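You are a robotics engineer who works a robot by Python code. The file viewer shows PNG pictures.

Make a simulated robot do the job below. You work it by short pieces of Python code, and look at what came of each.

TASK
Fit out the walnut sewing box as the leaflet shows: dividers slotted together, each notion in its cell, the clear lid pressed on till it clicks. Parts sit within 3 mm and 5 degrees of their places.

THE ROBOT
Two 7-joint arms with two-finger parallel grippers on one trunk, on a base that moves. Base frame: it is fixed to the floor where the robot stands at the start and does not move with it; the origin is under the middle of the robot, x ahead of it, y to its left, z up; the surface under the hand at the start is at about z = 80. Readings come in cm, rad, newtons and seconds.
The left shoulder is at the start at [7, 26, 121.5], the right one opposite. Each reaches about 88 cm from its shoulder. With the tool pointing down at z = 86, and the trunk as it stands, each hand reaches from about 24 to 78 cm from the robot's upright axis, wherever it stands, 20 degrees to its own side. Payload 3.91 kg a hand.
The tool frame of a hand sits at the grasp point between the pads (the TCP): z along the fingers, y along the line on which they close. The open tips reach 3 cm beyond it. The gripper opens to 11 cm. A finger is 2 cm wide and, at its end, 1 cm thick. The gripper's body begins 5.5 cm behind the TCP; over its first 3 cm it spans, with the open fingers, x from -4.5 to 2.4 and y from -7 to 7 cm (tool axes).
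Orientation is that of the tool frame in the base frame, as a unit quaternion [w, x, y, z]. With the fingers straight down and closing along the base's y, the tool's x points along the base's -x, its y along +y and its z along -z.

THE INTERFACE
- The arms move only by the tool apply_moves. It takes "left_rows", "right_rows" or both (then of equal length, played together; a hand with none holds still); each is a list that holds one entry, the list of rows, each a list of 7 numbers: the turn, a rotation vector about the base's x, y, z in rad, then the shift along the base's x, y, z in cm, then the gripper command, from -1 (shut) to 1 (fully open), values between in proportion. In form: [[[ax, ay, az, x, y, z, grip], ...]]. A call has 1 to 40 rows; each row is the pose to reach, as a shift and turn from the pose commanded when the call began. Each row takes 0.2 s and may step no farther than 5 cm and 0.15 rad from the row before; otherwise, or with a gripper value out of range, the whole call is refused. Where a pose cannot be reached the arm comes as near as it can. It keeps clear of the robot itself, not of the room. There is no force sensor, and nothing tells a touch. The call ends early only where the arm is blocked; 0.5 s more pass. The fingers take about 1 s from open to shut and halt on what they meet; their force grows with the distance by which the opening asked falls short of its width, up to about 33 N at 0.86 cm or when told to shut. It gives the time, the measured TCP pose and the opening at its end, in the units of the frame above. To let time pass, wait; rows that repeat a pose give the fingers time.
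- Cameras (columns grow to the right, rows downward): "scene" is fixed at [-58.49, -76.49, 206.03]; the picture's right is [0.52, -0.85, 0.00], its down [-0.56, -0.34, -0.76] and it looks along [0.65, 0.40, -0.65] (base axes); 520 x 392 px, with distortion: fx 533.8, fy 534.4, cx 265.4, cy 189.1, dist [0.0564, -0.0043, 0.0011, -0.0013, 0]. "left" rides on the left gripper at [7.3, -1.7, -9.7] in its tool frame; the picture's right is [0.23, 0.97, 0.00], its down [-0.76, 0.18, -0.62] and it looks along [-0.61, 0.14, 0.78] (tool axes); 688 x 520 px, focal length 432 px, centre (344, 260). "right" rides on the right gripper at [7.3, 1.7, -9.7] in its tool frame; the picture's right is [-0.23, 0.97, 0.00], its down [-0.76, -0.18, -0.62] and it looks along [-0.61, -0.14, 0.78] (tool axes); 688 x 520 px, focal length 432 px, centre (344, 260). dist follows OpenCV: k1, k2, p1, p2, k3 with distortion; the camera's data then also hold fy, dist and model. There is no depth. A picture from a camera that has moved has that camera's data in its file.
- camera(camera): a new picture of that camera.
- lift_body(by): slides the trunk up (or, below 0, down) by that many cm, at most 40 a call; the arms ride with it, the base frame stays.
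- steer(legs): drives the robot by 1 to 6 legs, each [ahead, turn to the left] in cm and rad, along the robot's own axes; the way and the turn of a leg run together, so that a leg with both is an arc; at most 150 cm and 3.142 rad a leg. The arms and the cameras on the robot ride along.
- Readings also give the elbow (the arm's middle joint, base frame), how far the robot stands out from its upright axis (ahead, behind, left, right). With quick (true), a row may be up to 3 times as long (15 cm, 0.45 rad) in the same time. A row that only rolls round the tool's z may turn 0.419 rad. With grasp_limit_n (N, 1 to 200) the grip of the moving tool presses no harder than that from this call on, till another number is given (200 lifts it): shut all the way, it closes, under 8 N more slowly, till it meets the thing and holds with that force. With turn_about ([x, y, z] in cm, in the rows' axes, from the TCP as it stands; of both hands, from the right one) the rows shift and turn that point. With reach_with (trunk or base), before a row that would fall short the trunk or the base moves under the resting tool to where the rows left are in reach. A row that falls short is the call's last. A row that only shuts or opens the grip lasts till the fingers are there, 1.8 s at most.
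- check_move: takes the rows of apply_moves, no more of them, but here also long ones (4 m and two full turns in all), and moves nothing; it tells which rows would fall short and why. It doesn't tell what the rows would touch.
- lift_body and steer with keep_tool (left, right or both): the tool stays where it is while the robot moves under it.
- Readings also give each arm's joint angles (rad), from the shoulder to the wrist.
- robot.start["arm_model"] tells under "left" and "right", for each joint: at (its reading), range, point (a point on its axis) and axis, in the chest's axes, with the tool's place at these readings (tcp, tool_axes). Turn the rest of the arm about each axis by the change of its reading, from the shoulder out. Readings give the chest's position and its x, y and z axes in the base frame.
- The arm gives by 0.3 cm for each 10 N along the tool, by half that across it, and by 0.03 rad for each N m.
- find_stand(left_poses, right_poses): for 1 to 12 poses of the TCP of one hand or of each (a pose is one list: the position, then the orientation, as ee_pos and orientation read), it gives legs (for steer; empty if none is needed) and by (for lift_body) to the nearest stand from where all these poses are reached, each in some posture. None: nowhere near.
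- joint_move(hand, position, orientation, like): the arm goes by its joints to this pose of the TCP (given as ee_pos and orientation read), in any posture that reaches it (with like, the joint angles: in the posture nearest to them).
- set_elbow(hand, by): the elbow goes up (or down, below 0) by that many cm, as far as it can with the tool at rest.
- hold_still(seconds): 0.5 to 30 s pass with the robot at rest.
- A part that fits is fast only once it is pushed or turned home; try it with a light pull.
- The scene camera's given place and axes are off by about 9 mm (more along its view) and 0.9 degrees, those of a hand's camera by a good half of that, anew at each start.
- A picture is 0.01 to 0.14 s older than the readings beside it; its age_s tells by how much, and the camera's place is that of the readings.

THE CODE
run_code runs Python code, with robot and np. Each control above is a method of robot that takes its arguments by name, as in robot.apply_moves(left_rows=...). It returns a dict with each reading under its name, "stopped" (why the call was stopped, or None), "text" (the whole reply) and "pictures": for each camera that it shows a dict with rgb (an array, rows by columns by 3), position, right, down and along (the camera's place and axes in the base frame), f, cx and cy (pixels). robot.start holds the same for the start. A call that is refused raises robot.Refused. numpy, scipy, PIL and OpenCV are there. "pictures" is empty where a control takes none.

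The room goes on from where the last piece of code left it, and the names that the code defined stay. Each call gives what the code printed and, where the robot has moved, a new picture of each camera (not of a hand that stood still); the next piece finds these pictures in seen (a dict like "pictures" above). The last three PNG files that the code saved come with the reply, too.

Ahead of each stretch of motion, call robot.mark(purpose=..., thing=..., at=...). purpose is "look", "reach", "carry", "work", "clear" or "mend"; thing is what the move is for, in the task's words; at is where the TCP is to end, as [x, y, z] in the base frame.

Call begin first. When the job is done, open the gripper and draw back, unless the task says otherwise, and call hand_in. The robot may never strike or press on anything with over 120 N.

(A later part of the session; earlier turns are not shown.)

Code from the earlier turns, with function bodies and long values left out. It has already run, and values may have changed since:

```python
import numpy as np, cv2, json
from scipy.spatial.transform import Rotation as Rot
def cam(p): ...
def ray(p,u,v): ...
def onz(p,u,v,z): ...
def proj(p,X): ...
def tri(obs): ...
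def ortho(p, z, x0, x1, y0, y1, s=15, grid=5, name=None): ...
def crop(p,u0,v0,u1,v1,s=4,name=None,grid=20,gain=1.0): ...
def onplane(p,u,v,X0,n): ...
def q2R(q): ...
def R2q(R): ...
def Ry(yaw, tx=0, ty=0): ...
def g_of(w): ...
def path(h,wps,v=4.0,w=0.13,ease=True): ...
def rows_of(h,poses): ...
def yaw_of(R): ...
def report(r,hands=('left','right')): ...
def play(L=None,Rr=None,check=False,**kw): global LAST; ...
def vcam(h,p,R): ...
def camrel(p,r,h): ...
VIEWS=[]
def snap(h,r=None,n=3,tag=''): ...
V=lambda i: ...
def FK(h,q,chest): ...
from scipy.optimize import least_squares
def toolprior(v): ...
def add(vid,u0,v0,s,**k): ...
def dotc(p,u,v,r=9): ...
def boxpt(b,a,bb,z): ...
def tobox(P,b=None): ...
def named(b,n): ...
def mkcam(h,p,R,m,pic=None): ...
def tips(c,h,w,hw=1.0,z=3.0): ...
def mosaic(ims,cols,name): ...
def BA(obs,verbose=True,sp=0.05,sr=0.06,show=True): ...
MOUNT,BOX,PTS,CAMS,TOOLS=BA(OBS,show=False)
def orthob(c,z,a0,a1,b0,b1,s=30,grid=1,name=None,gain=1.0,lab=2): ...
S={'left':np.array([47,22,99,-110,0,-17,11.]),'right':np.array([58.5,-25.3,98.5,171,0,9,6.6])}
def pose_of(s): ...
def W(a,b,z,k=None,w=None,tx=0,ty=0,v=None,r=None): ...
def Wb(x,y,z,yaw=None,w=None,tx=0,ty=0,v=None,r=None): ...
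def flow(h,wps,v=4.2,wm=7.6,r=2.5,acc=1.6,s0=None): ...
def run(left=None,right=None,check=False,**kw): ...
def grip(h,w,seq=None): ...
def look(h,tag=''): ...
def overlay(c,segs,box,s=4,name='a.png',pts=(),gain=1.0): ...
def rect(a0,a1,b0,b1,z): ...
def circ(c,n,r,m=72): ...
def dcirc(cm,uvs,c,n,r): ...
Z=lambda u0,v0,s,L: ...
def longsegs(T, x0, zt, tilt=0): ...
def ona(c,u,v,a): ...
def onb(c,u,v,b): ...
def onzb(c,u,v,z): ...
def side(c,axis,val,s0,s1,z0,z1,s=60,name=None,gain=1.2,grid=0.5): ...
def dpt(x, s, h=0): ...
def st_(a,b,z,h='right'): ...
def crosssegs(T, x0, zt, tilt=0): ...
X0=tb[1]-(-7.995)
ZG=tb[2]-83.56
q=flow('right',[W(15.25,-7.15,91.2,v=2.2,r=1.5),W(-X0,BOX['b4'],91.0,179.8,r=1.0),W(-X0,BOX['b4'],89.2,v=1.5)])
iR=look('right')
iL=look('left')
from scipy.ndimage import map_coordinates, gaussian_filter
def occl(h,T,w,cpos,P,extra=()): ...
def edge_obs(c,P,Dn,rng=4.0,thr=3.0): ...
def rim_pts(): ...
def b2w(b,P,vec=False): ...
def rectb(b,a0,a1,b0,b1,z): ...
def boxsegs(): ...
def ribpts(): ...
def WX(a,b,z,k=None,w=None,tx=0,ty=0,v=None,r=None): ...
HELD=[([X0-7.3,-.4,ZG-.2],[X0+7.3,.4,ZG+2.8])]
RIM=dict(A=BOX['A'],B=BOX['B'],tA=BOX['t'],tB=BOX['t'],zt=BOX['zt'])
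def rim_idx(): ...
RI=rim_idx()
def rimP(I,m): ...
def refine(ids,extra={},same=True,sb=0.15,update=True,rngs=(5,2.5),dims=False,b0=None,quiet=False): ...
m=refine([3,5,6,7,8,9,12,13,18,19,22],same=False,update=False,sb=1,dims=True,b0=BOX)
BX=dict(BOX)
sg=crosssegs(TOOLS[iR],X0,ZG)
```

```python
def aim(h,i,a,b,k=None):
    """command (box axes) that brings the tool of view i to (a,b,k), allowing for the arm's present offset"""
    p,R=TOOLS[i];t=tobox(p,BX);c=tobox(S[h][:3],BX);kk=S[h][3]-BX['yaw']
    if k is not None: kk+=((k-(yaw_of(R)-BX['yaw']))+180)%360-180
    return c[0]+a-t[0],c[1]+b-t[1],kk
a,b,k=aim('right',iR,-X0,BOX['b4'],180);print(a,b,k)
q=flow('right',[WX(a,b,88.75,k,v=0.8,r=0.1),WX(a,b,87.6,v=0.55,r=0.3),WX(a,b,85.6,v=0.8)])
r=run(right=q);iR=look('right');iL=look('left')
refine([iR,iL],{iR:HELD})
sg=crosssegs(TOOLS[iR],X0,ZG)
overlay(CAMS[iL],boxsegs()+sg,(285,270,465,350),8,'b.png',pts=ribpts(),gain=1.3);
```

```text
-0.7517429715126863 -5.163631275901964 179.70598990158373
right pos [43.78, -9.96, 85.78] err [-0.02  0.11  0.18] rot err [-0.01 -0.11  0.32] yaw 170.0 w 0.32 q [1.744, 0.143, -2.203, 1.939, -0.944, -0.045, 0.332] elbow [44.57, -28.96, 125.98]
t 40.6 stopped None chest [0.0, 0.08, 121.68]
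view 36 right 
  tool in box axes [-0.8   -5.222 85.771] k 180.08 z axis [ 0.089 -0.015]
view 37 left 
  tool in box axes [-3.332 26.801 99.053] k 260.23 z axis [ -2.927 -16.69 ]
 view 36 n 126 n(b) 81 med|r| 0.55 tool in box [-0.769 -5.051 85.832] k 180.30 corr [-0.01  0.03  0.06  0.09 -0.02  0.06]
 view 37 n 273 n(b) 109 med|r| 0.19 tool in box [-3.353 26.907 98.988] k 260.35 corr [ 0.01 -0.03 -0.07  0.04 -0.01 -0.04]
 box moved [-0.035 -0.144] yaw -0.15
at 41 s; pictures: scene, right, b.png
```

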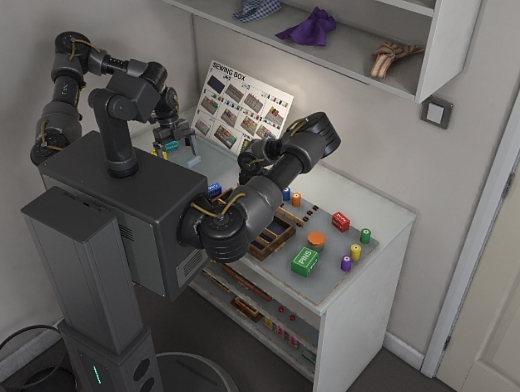

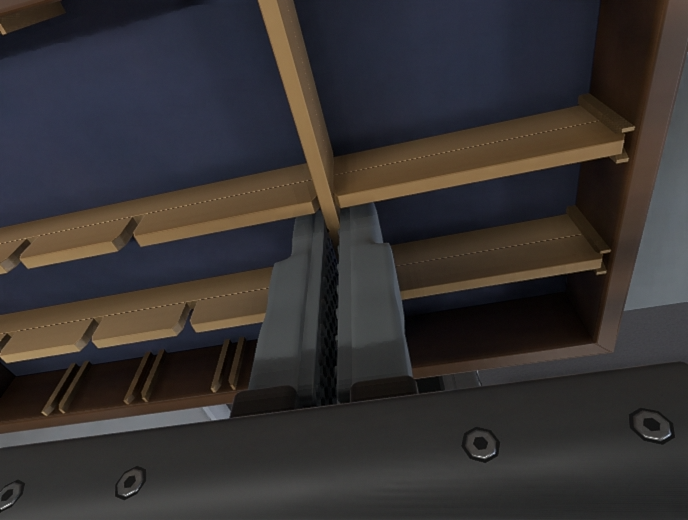

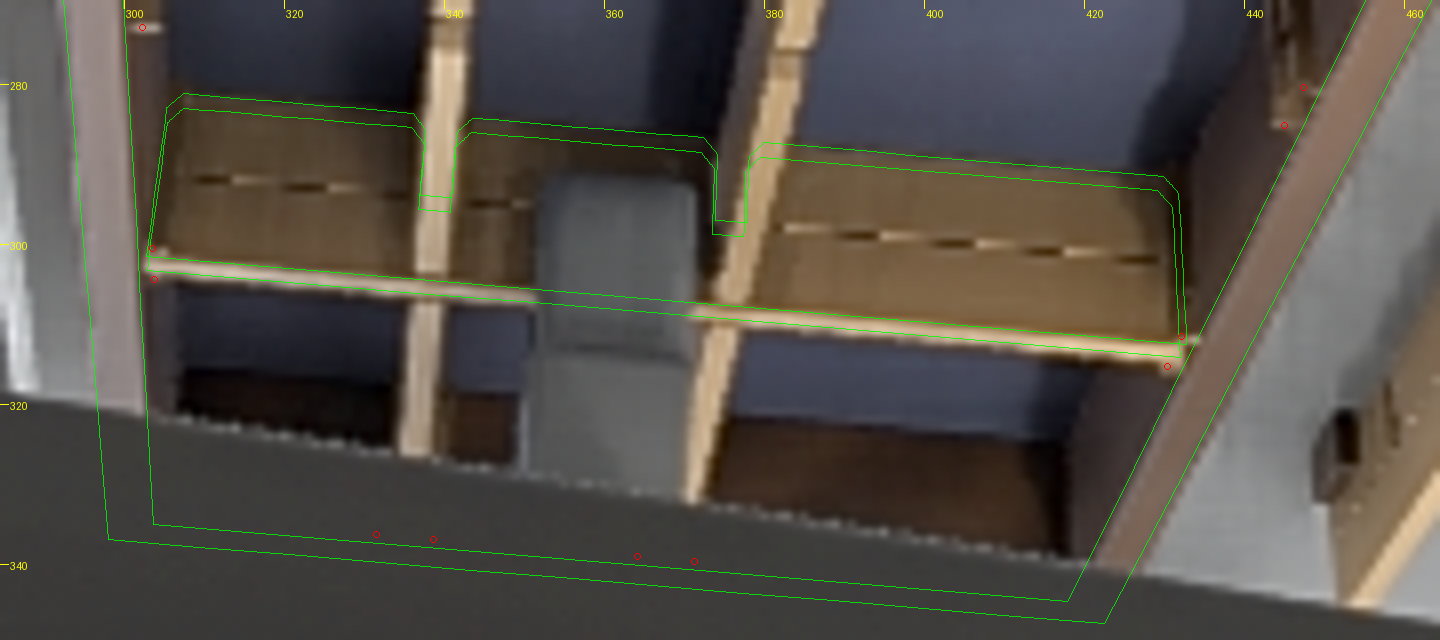

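```python
def mk(purpose,thing,q): robot.mark(purpose=purpose,thing=thing,at=[float(round(x,2)) for x in (q[-1][:3] if isinstance(q,list) else q)])
def release(h,w,thing):
    mk('clear',thing,S[h][:3]+[0,0,5]);return run(**{h:grip(h,w)})
def up(h,z,v=2.5,r=2): s=S[h];return Wb(s[0],s[1],z,v=v,r=r,tx=s[4],ty=s[5])
release('right',1.6,'cross divider')
q=flow('right',[up('right',91),W(11.97,-8.8,91,269.75,1.6,r=1),W(11.97,-8.8,89,v=2)])
mk('reach','cross divider',boxpt(BOX,11.97,-8.8,85.1))
r=run(right=q);iR=look('right');iL=look('left')
orthob(CAMS[iR],83.56,4,22,-20,-1,56,1,'a.png');
```

```text
right pos [43.83, -9.91, 85.51] err [ 0.03  0.16 -0.09] rot err [-0.   -0.    0.32] yaw 170.0 w 1.6 q [1.738, 0.141, -2.206, 1.936, -0.942, -0.049, 0.33] elbow [44.74, -28.83, 126.03]
t 41.4 stopped None chest [0.02, 0.05, 121.67]
right pos [55.77, -15.67, 88.91] err [ 0.04  0.09 -0.09] rot err [ 0.1   0.23 -0.04] yaw -100.5 w 1.6 q [1.777, 0.239, -2.217, 1.559, -0.977, 0.213, -1.642] elbow [43.75, -32.37, 127.51]
t 45.2 stopped None chest [-0.0, 0.06, 121.71]
view 38 right 
  tool in box axes [11.971 -8.745 88.923] k 269.70 z axis [-0.321  0.036]
view 39 left 
  tool in box axes [-3.321 26.784 99.011] k 260.26 z axis [ -2.944 -16.655]
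at 45 s; pictures: scene, right, a.png
```

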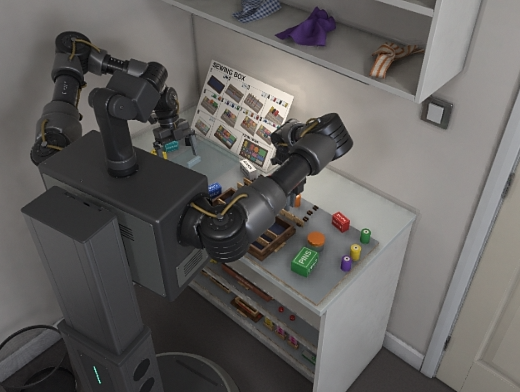

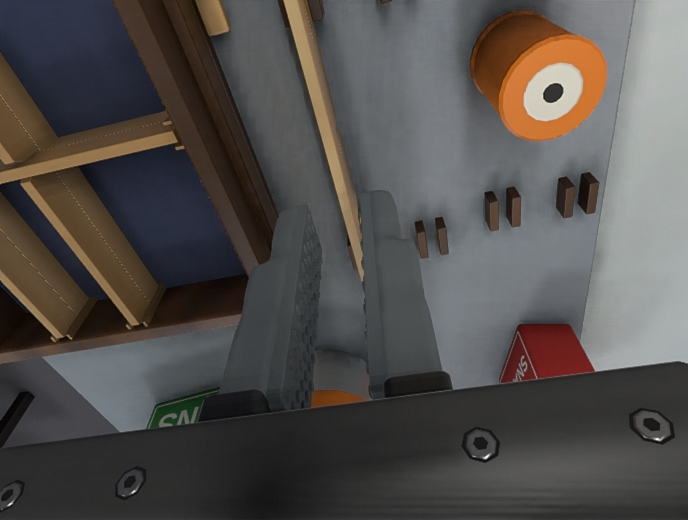

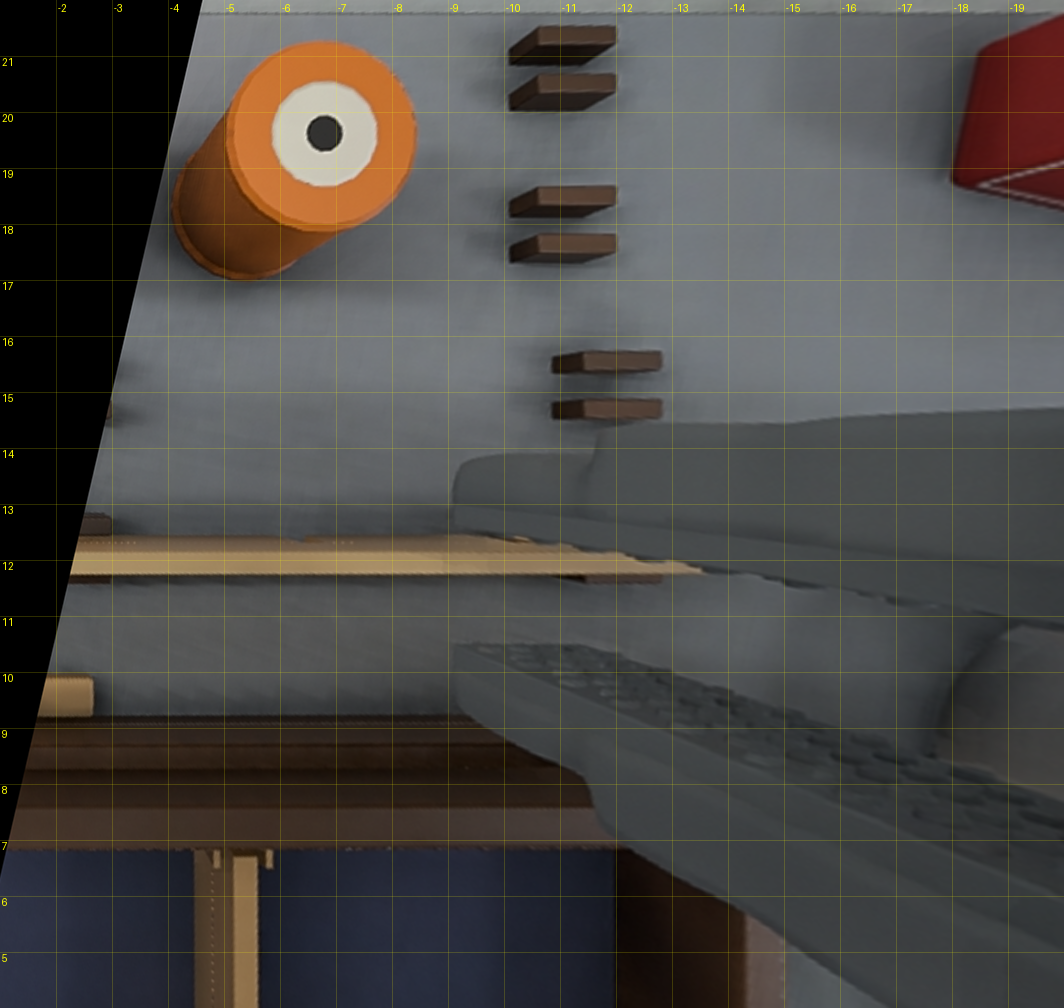

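```python
def cross_pick_carry(a,b,k,bc,bt,z=85.15):
    global X0,ZG,HELD,iR,iL
    q=flow('right',[W(a,b,z,k,v=1.8)]);r=run(right=q)
    r=run(right=grip('right',0));iG=look('right')
    tb=tobox(TOOLS[iG][0]);X0=abs(tb[1]-bc);ZG=tb[2]-83.56;print('X0,ZG',X0,ZG)
    HELD=[([X0-7.3,-.4,ZG-.2],[X0+7.3,.4,ZG+2.8])]
    q=flow('right',[up('right',91.2,2.2,1.5),WX(-X0,bt-0.05,91.0,179.8,r=1.0),WX(-X0,bt-0.05,ZG+87.5,v=1.5)])
    mk('carry','cross divider',boxpt(BX,-X0,bt,ZG+84.1))
    r=run(right=q);iR=look('right');iL=look('left')
    refine([iR,iL],{iR:HELD});sg=crosssegs(TOOLS[iR],X0,ZG)
    overlay(CAMS[iR],boxsegs()+sg,(0,0,688,400),2,'a.png',pts=ribpts())
    overlay(CAMS[iL],boxsegs()+sg,(280,170,500,350),6,'b.png',pts=ribpts(),gain=1.3)
cross_pick_carry(11.97,-8.85,269.95,-8.0,BOX['b3'])
```

```text
right pos [55.86, -15.82, 85.06] err [ 0.13 -0.01 -0.09] rot err [0.03 0.32 0.08] yaw -100.1 w 1.6 q [1.702, 0.223, -2.239, 1.503, -0.941, 0.173, -1.676] elbow [44.41, -31.84, 124.92]
t 46.3 stopped None chest [0.01, 0.07, 121.71]
right pos [55.84, -15.8, 85.05] err [ 0.11  0.01 -0.1 ] rot err [0.03 0.32 0.08] yaw -100.1 w 0.33 q [1.702, 0.223, -2.239, 1.501, -0.941, 0.175, -1.676] elbow [44.41, -31.84, 124.92]
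t 47.0 stopped None chest [-0.0, 0.07, 121.71]
view 40 right 
  tool in box axes [12.059 -8.821 85.09 ] k -89.94 z axis [-0.338  0.036]
X0,ZG 0.820941543169809 1.530463497840401
right pos [44.95, -3.64, 89.04] err [ 0.07 -0.01  0.01] rot err [0.24 0.09 0.08] yaw 169.6 w 0.33 q [1.684, 0.063, -1.958, 1.812, -1.171, 0.021, 0.344] elbow [44.73, -25.57, 124.78]
t 51.1 stopped None chest [0.03, -0.04, 121.6]
view 41 right 
  tool in box axes [-0.824  1.191 89.058] k 179.68 z axis [-0.074  0.207]
view 42 left 
  tool in box axes [-3.305 26.76  99.015] k 260.23 z axis [ -2.917 -16.691]
 view 41 n 149 n(b) 65 med|r| 0.32 tool in box [-0.909  1.233 89.072] k 179.59 corr [-0.05 -0.03  0.01  0.    0.04 -0.01]
 view 42 n 237 n(b) 110 med|r| 0.15 tool in box [-3.279 26.876 98.949] k 260.18 corr [ 0.04  0.03 -0.07  0.04 -0.01  0.03]
 box moved [ 0.044 -0.08 ] yaw 0.08
at 51 s; pictures: scene, right, a.png, b.png
```

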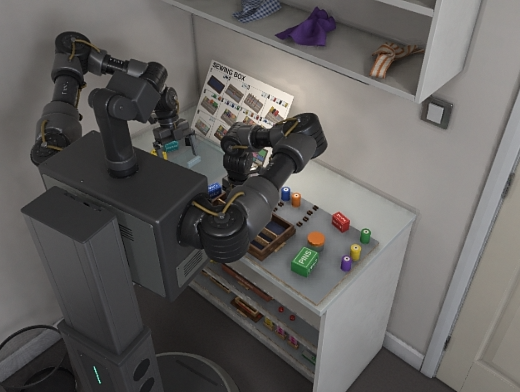

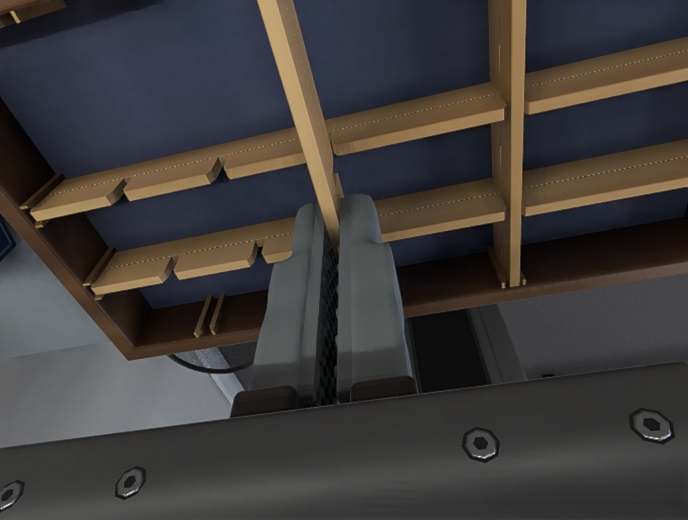

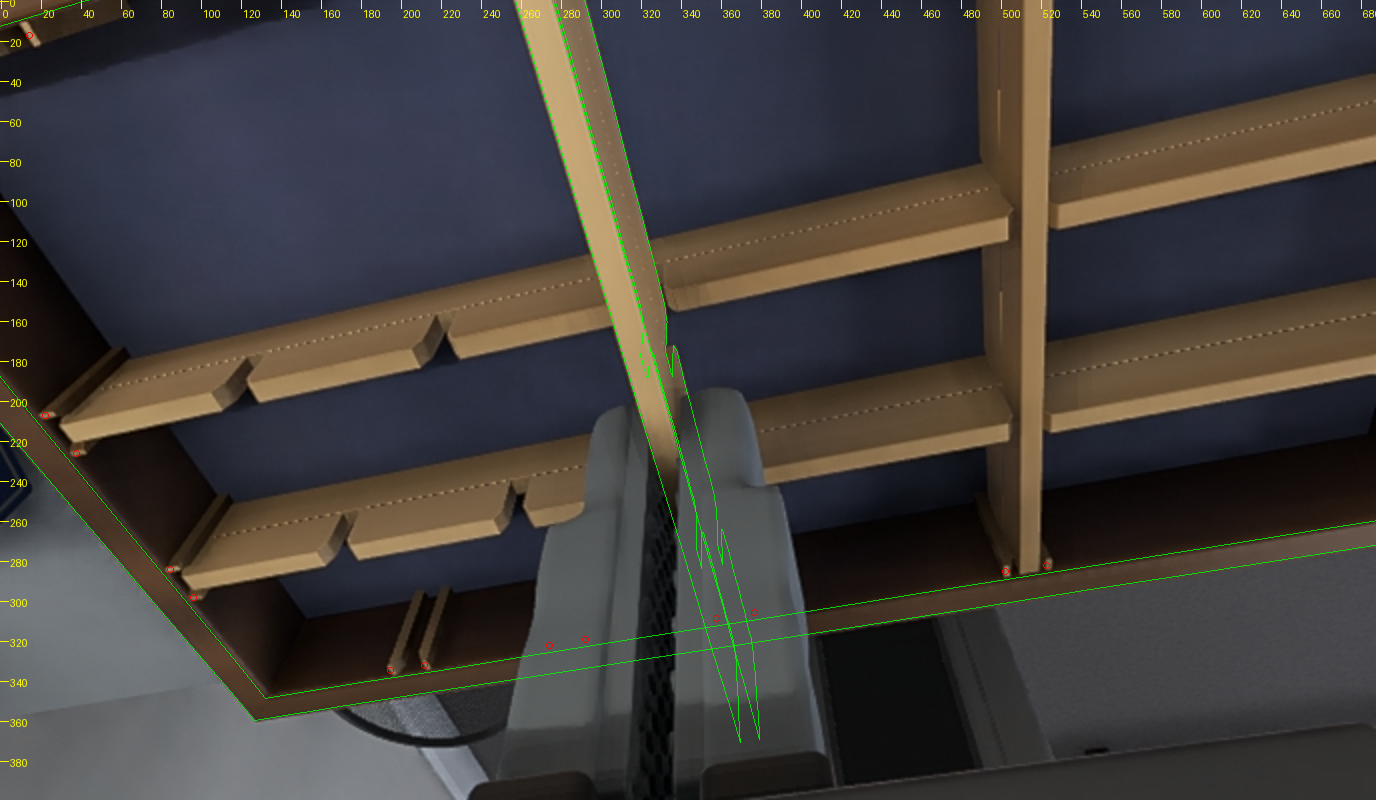

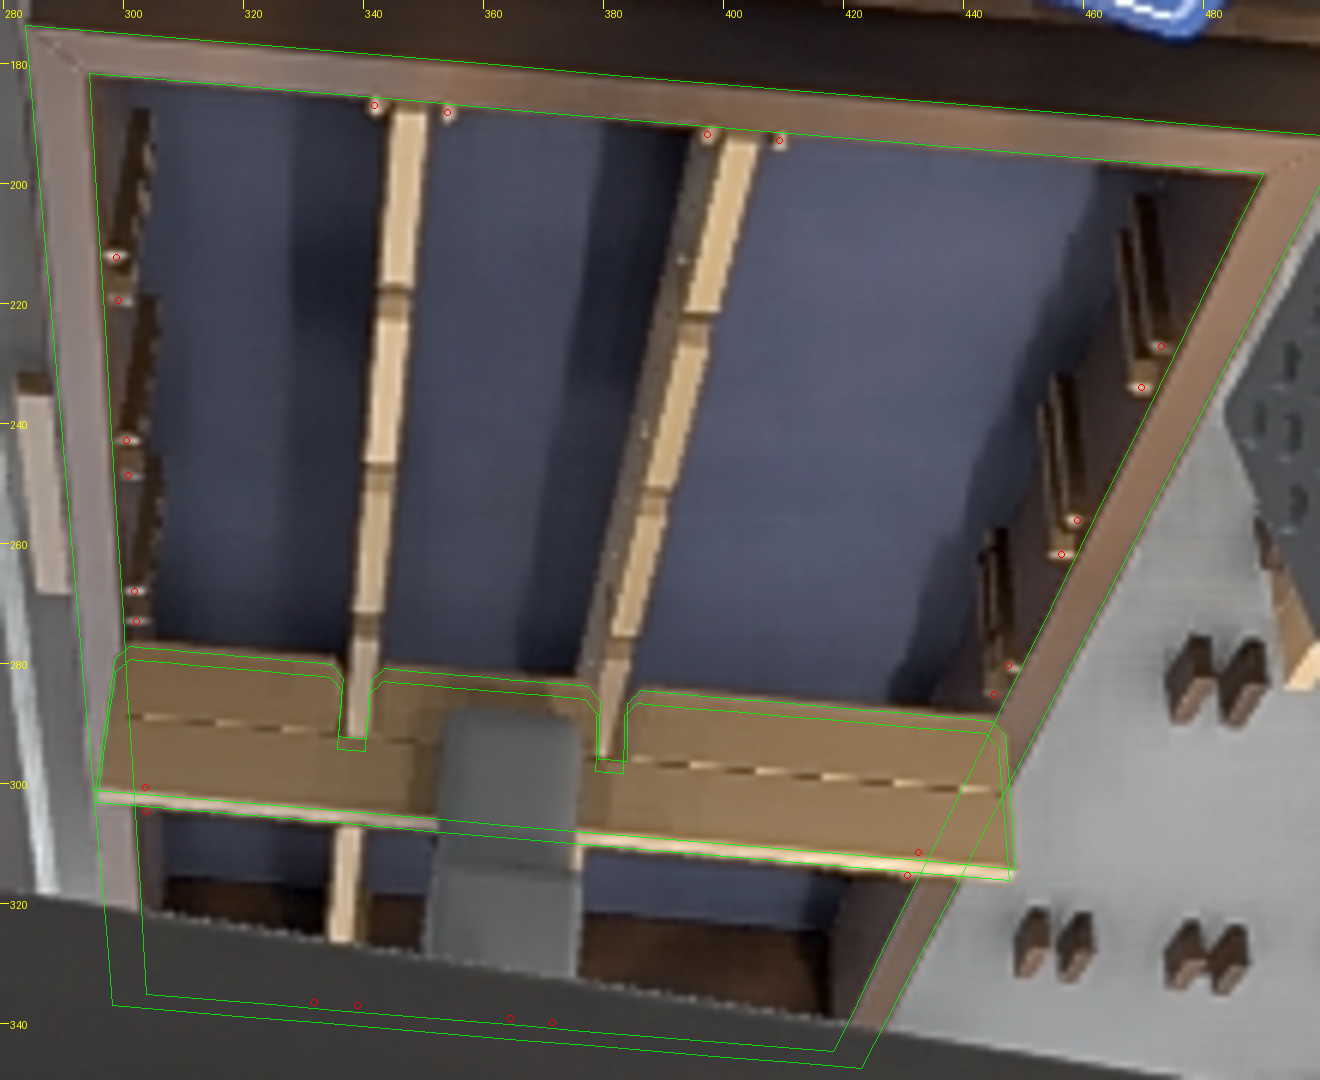

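```python
def cross_insert(bt,da=0,db=0):
    global iR,iL
    a,b,k=aim('right',iR,-X0+da,bt+db,180);print(a,b,k)
    q=flow('right',[WX(a,b,ZG+87.05,k,v=0.8,r=0.1),WX(a,b,ZG+85.9,v=0.55,r=0.3),WX(a,b,ZG+83.92,v=0.8)])
    r=run(right=q);iR=look('right');iL=look('left')
    refine([iR,iL],{iR:HELD},update=False);sg=crosssegs(TOOLS[iR],X0,ZG)
    overlay(CAMS[iL],boxsegs()+sg,(280,170,500,350),6,'b.png',pts=ribpts(),gain=1.3)
cross_insert(BOX['b3'],0,-0.03)
```

```text
-0.8070918608773526 1.4521042961017403 179.9733925817212
right pos [45.11, -3.5, 85.68] err [ 0.11 -0.    0.23] rot err [ 0.11 -0.01  0.25] yaw 170.1 w 0.33 q [1.616, 0.045, -1.997, 1.747, -1.141, -0.024, 0.29] elbow [45.17, -25.03, 122.13]
t 52.6 stopped None chest [0.06, 0.01, 121.69]
view 43 right 
  tool in box axes [-0.661  1.394 85.695] k 180.23 z axis [-0.147  0.182]
view 44 left 
  tool in box axes [-3.327 26.773 99.048] k 260.25 z axis [ -2.932 -16.663]
 view 43 n 66 n(b) 27 med|r| 0.45 tool in box [-0.723  1.468 85.722] k 180.26 corr [0.   0.02 0.03 0.04 0.   0.02]
 view 44 n 271 n(b) 110 med|r| 0.17 tool in box [-3.389 26.804 98.998] k 260.25 corr [-0.   -0.02 -0.05  0.03 -0.   -0.02]
 box moved [ 0.059 -0.054] yaw -0.01
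at 53 s; pictures: scene, right, b.png
```

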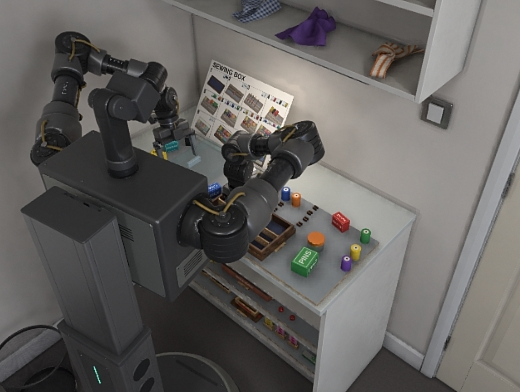

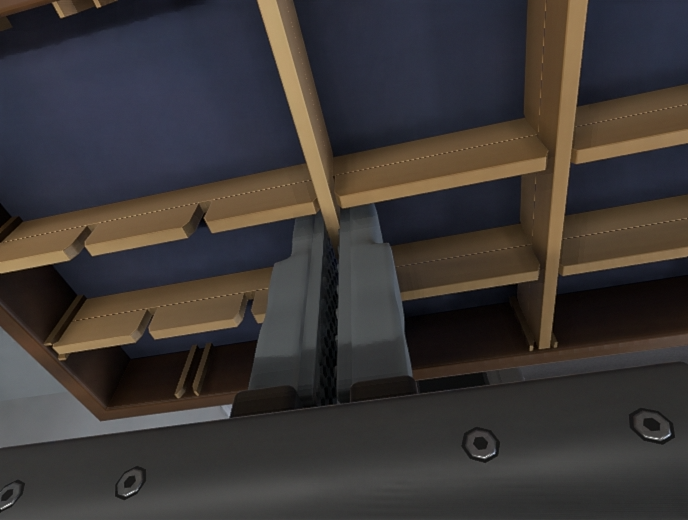

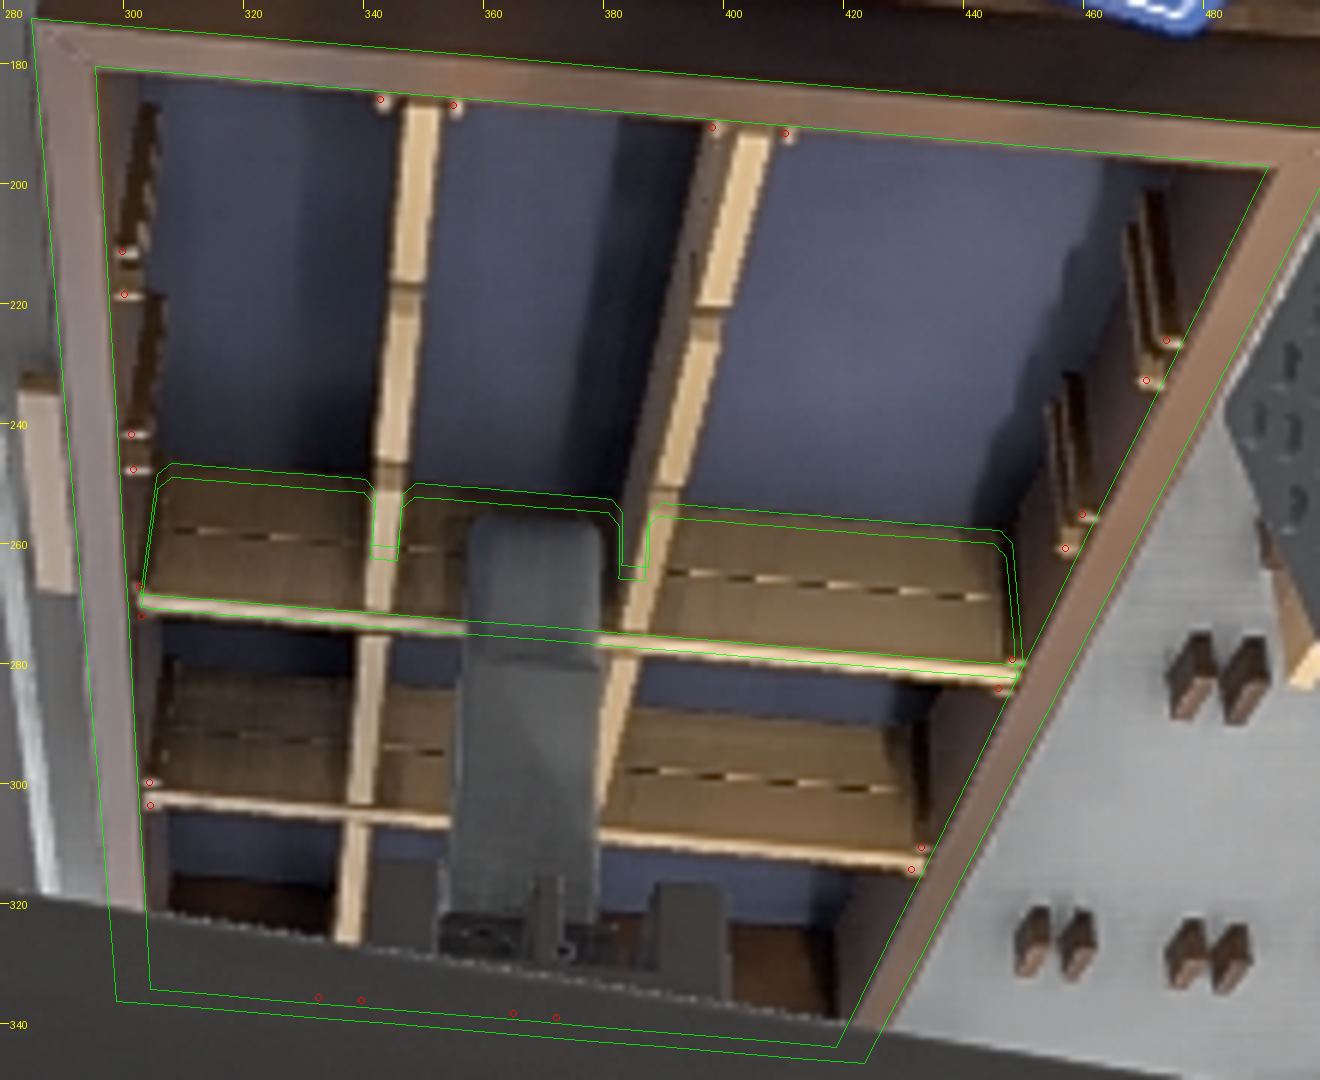

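```python
release('right',1.6,'cross divider')
q=flow('right',[up('right',91),W(11.98,8.76,91,89.9,1.6,r=1),W(11.98,8.76,89,v=2)])
mk('reach','cross divider',boxpt(BOX,11.98,8.76,85.1))
r=run(right=q);iR=look('right');iL=look('left')
orthob(CAMS[iR],83.56,6,24,1,20,56,1,'a.png');
side(CAMS[5],'a',11.81,16,0,80.5,84,80,'b.png');side(CAMS[5],'a',15.1,16,0,80.5,84,80,'c.png');
```

```text
right pos [45.0, -3.53, 85.35] err [ 0.   -0.03 -0.1 ] rot err [ 0.11 -0.01  0.25] yaw 170.1 w 1.6 q [1.613, 0.044, -1.998, 1.745, -1.141, -0.03, 0.29] elbow [44.78, -24.82, 121.9]
t 53.3 stopped None chest [0.11, 0.01, 121.67]
right pos [58.87, 1.48, 89.09] err [ 0.03 -0.05  0.09] rot err [-0.1  -0.23  0.13] yaw 79.9 w 1.6 q [1.609, -0.195, -1.993, 0.941, -1.237, 0.276, 1.351] elbow [43.75, -15.67, 121.95]
t 57.0 stopped None chest [0.06, 0.05, 121.74]
view 45 right 
  tool in box axes [11.983  8.756 89.043] k 90.08 z axis [ 0.21  -0.037]
view 46 left 
  tool in box axes [-3.308 26.799 99.014] k 260.26 z axis [ -2.944 -16.66 ]
at 57 s; pictures: scene, right, a.png, b.png, c.png
```

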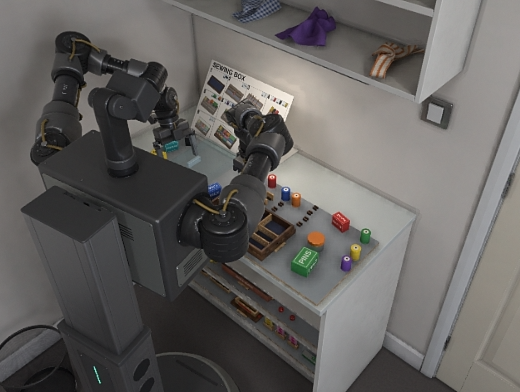

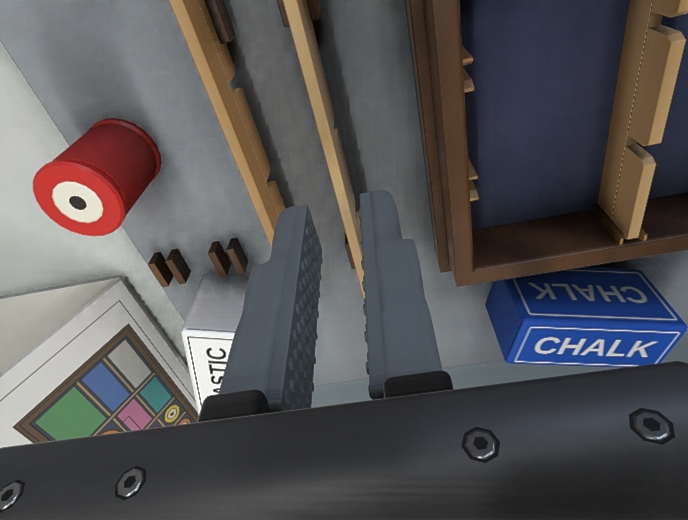

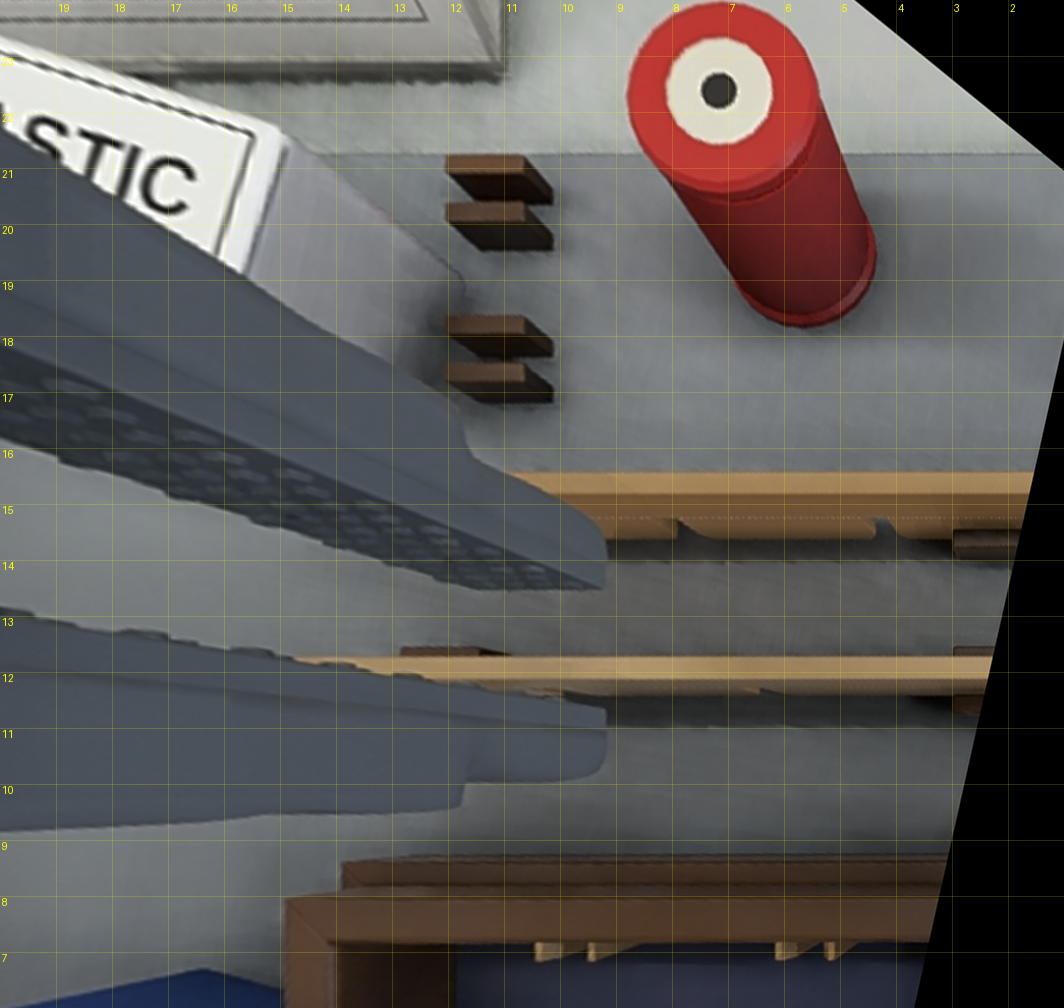

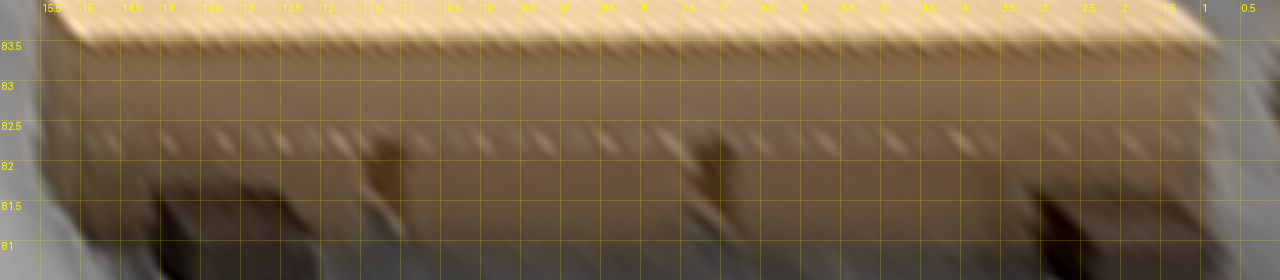

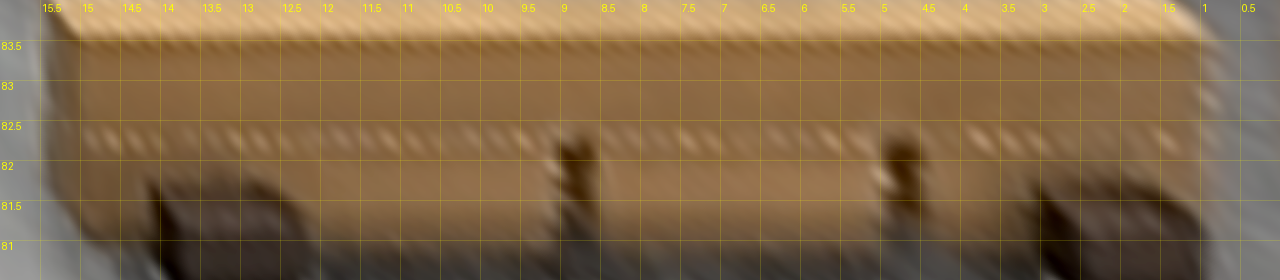

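```python
cross_pick_carry(12.05,8.76,89.9,7.963,BOX['b2'])
```

```text
right pos [58.92, 1.4, 84.98] err [ 0.01 -0.11 -0.17] rot err [0.   0.   0.13] yaw 79.9 w 1.6 q [1.534, -0.222, -2.037, 0.853, -1.194, 0.265, 1.311] elbow [43.35, -14.98, 119.17]
t 58.0 stopped None chest [0.07, 0.04, 121.74]
right pos [58.86, 1.44, 85.14] err [-0.05 -0.07 -0.01] rot err [0.   0.   0.13] yaw 79.9 w 0.31 q [1.534, -0.222, -2.037, 0.852, -1.196, 0.267, 1.311] elbow [43.35, -14.98, 119.17]
t 58.7 stopped None chest [0.06, 0.04, 121.73]
view 47 right 
  tool in box axes [12.048  8.701 85.131] k 90.03 z axis [-0.023 -0.079]
X0,ZG 0.7375308852114104 1.570758906453733
right pos [45.89, 0.45, 89.26] err [0.13 0.03 0.19] rot err [-0.   -0.    0.19] yaw 169.9 w 0.33 q [1.773, -0.082, -2.079, 1.702, -1.03, 0.133, 0.372] elbow [43.85, -20.01, 127.33]
t 62.5 stopped None chest [0.02, -0.01, 121.27]
view 48 right 
  tool in box axes [-0.628  5.358 89.188] k 180.14 z axis [ 0.095 -0.101]
view 49 left 
  tool in box axes [-3.301 26.79  99.   ] k 260.24 z axis [ -2.916 -16.666]
 view 48 n 172 n(b) 107 med|r| 0.25 tool in box [-0.693  5.324 89.146] k 180.00 corr [-0.01 -0.03 -0.04  0.01  0.03 -0.03]
 view 49 n 232 n(b) 110 med|r| 0.15 tool in box [-3.32  26.821 98.939] k 260.16 corr [ 0.    0.02 -0.06  0.04  0.01  0.03]
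 box moved [0.071 0.001] yaw 0.11
at 63 s; pictures: scene, right, a.png, b.png
```

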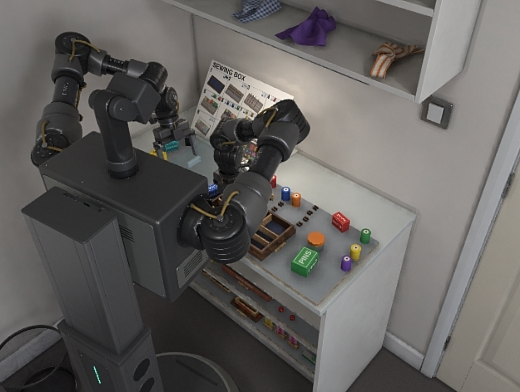

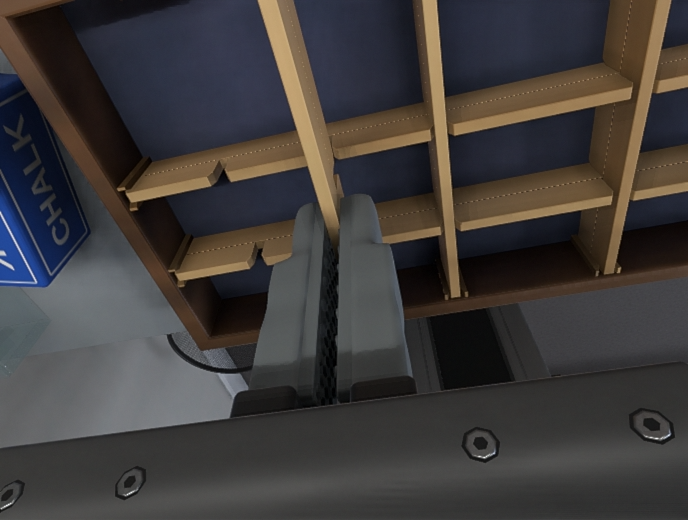

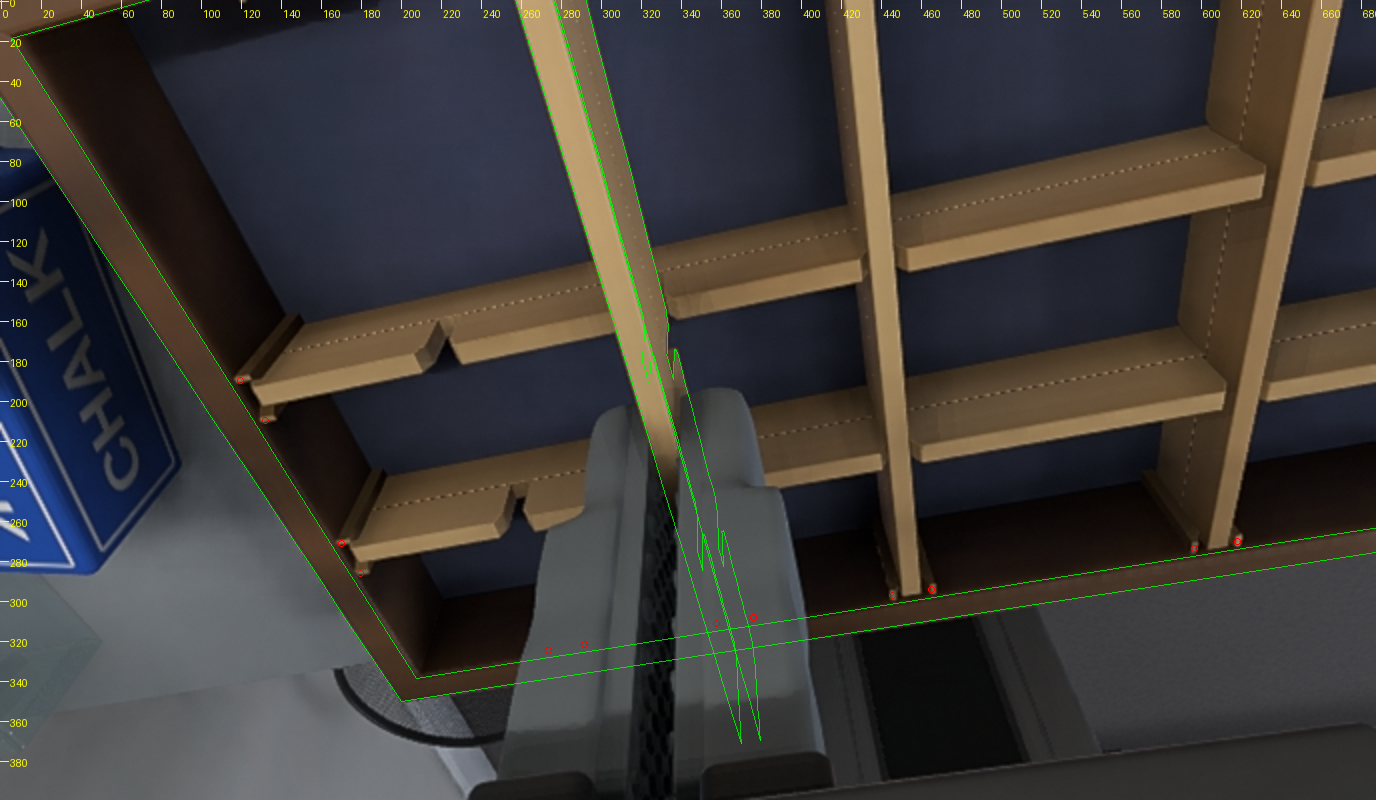

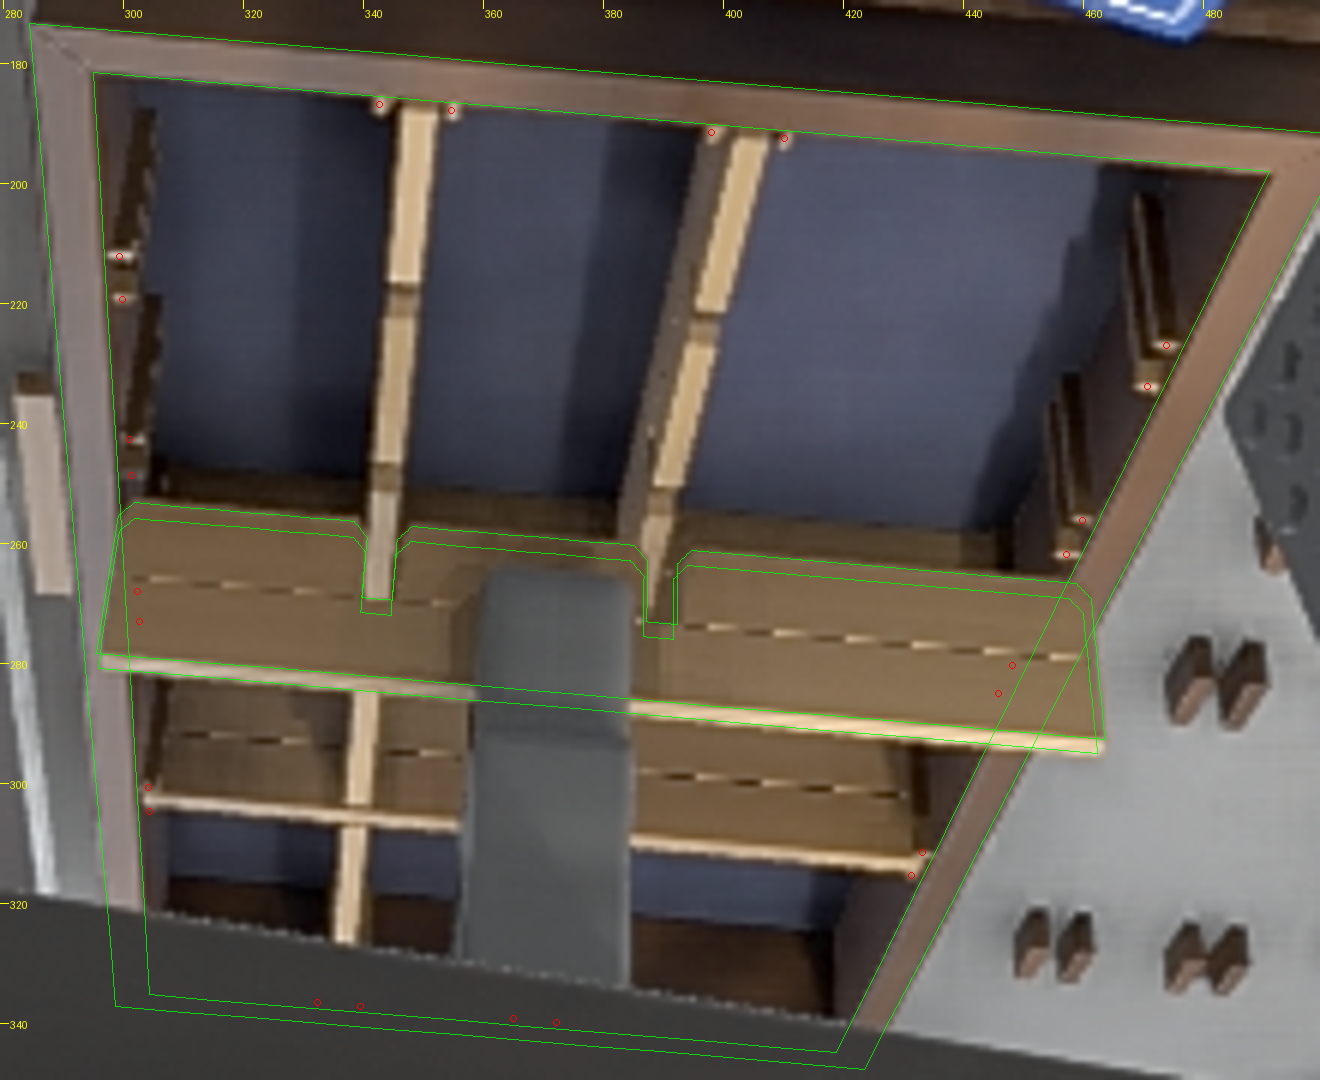

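```python
cross_insert(BOX['b2'],-0.02,-0.03)
```

```text
-0.8266171374762854 5.503266525232362 179.76483690622692
right pos [45.72, 0.64, 85.57] err [-0.    0.07  0.08] rot err [-0.12 -0.1   0.08] yaw 169.8 w 0.33 q [1.7, -0.103, -2.115, 1.648, -1.007, 0.084, 0.346] elbow [44.31, -19.54, 124.42]
t 64.2 stopped None chest [-0.03, -0.03, 121.28]
view 50 right 
  tool in box axes [-0.767  5.551 85.581] k 180.07 z axis [ 0.168 -0.053]
view 51 left 
  tool in box axes [-3.342 26.768 98.997] k 260.24 z axis [ -2.939 -16.667]
 view 50 n 69 n(b) 68 med|r| 0.31 tool in box [-0.776  5.555 85.613] k 179.84 corr [ 0.    0.02  0.03  0.02  0.04 -0.04]
 view 51 n 276 n(b) 110 med|r| 0.15 tool in box [-3.275 26.746 98.972] k 260.10 corr [ 0.   -0.02 -0.03  0.02  0.01  0.04]
 box moved [0.026 0.015] yaw 0.19
at 64 s; pictures: scene, right, b.png
```

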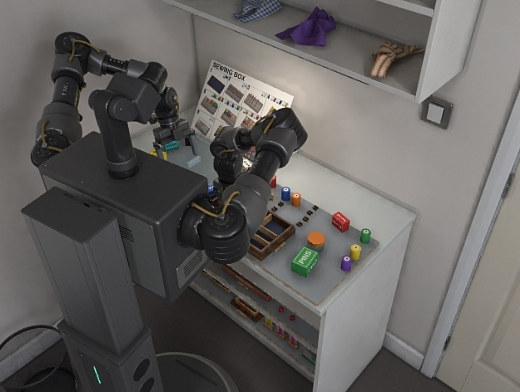

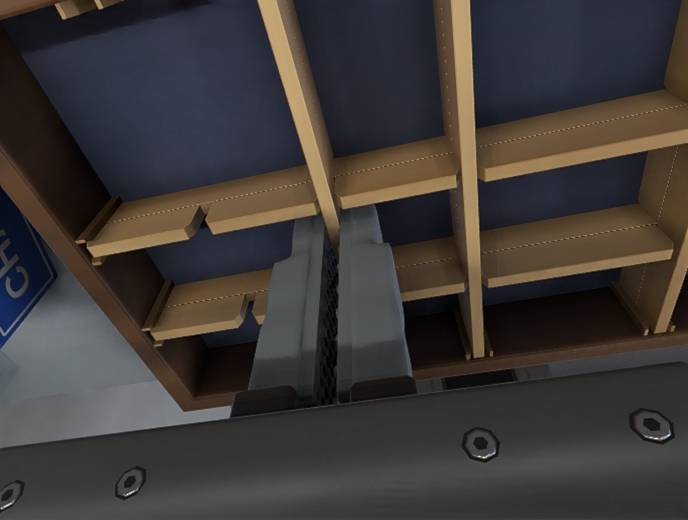

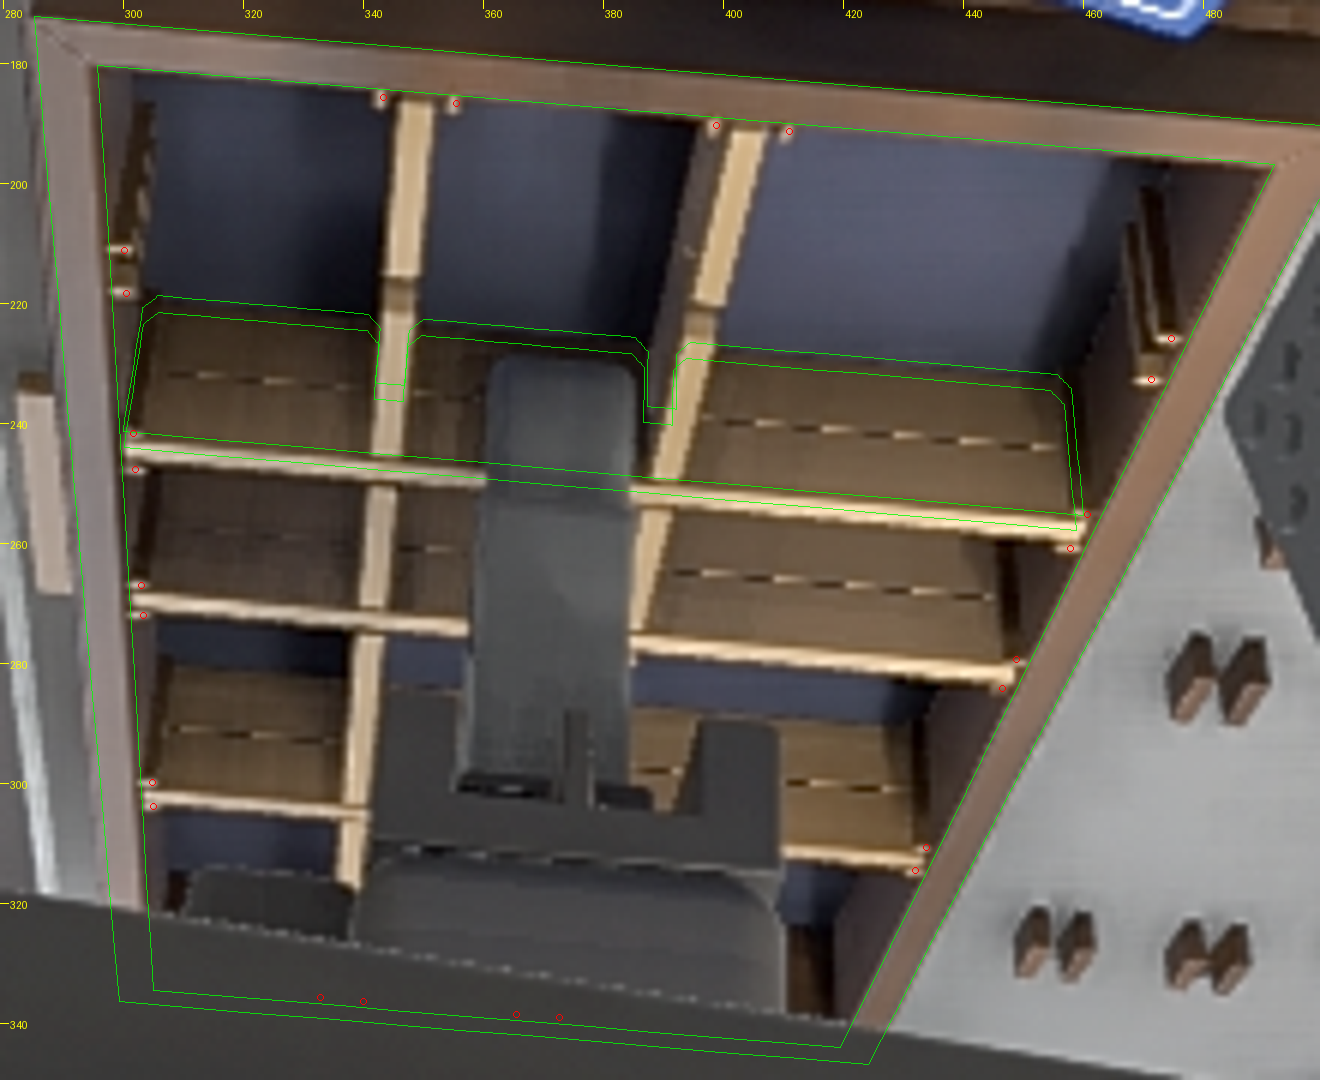

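```python
release('right',1.6,'cross divider')
q=flow('right',[up('right',91),W(15.28,7.16,91,269.9,1.6,r=1),W(15.28,7.16,89,v=2)])
mk('reach','cross divider',boxpt(BOX,15.28,7.16,85.1))
r=run(right=q);iR=look('right');iL=look('left')
orthob(CAMS[iR],83.56,6,24,-4,15,56,1,'a.png');
```

```text
right pos [45.78, 0.63, 85.41] err [ 0.06  0.06 -0.08] rot err [-0.12 -0.1   0.19] yaw 169.9 w 1.61 q [1.695, -0.106, -2.119, 1.644, -1.007, 0.082, 0.344] elbow [44.14, -19.39, 124.3]
t 65.1 stopped None chest [-0.02, -0.02, 121.26]
right pos [61.96, -0.59, 89.06] err [0.15 0.04 0.06] rot err [0.03 0.32 0.04] yaw -100.2 w 1.61 q [1.684, -0.232, -2.278, 0.881, -1.03, 0.539, -1.738] elbow [43.33, -14.94, 123.41]
t 68.7 stopped None chest [0.0, 0.03, 121.15]
view 52 right 
  tool in box axes [15.36   7.218 89.   ] k 269.89 z axis [-0.317  0.032]
view 53 left 
  tool in box axes [-3.33  26.803 98.99 ] k 260.28 z axis [ -2.976 -16.66 ]
at 69 s; pictures: scene, right, a.png
```

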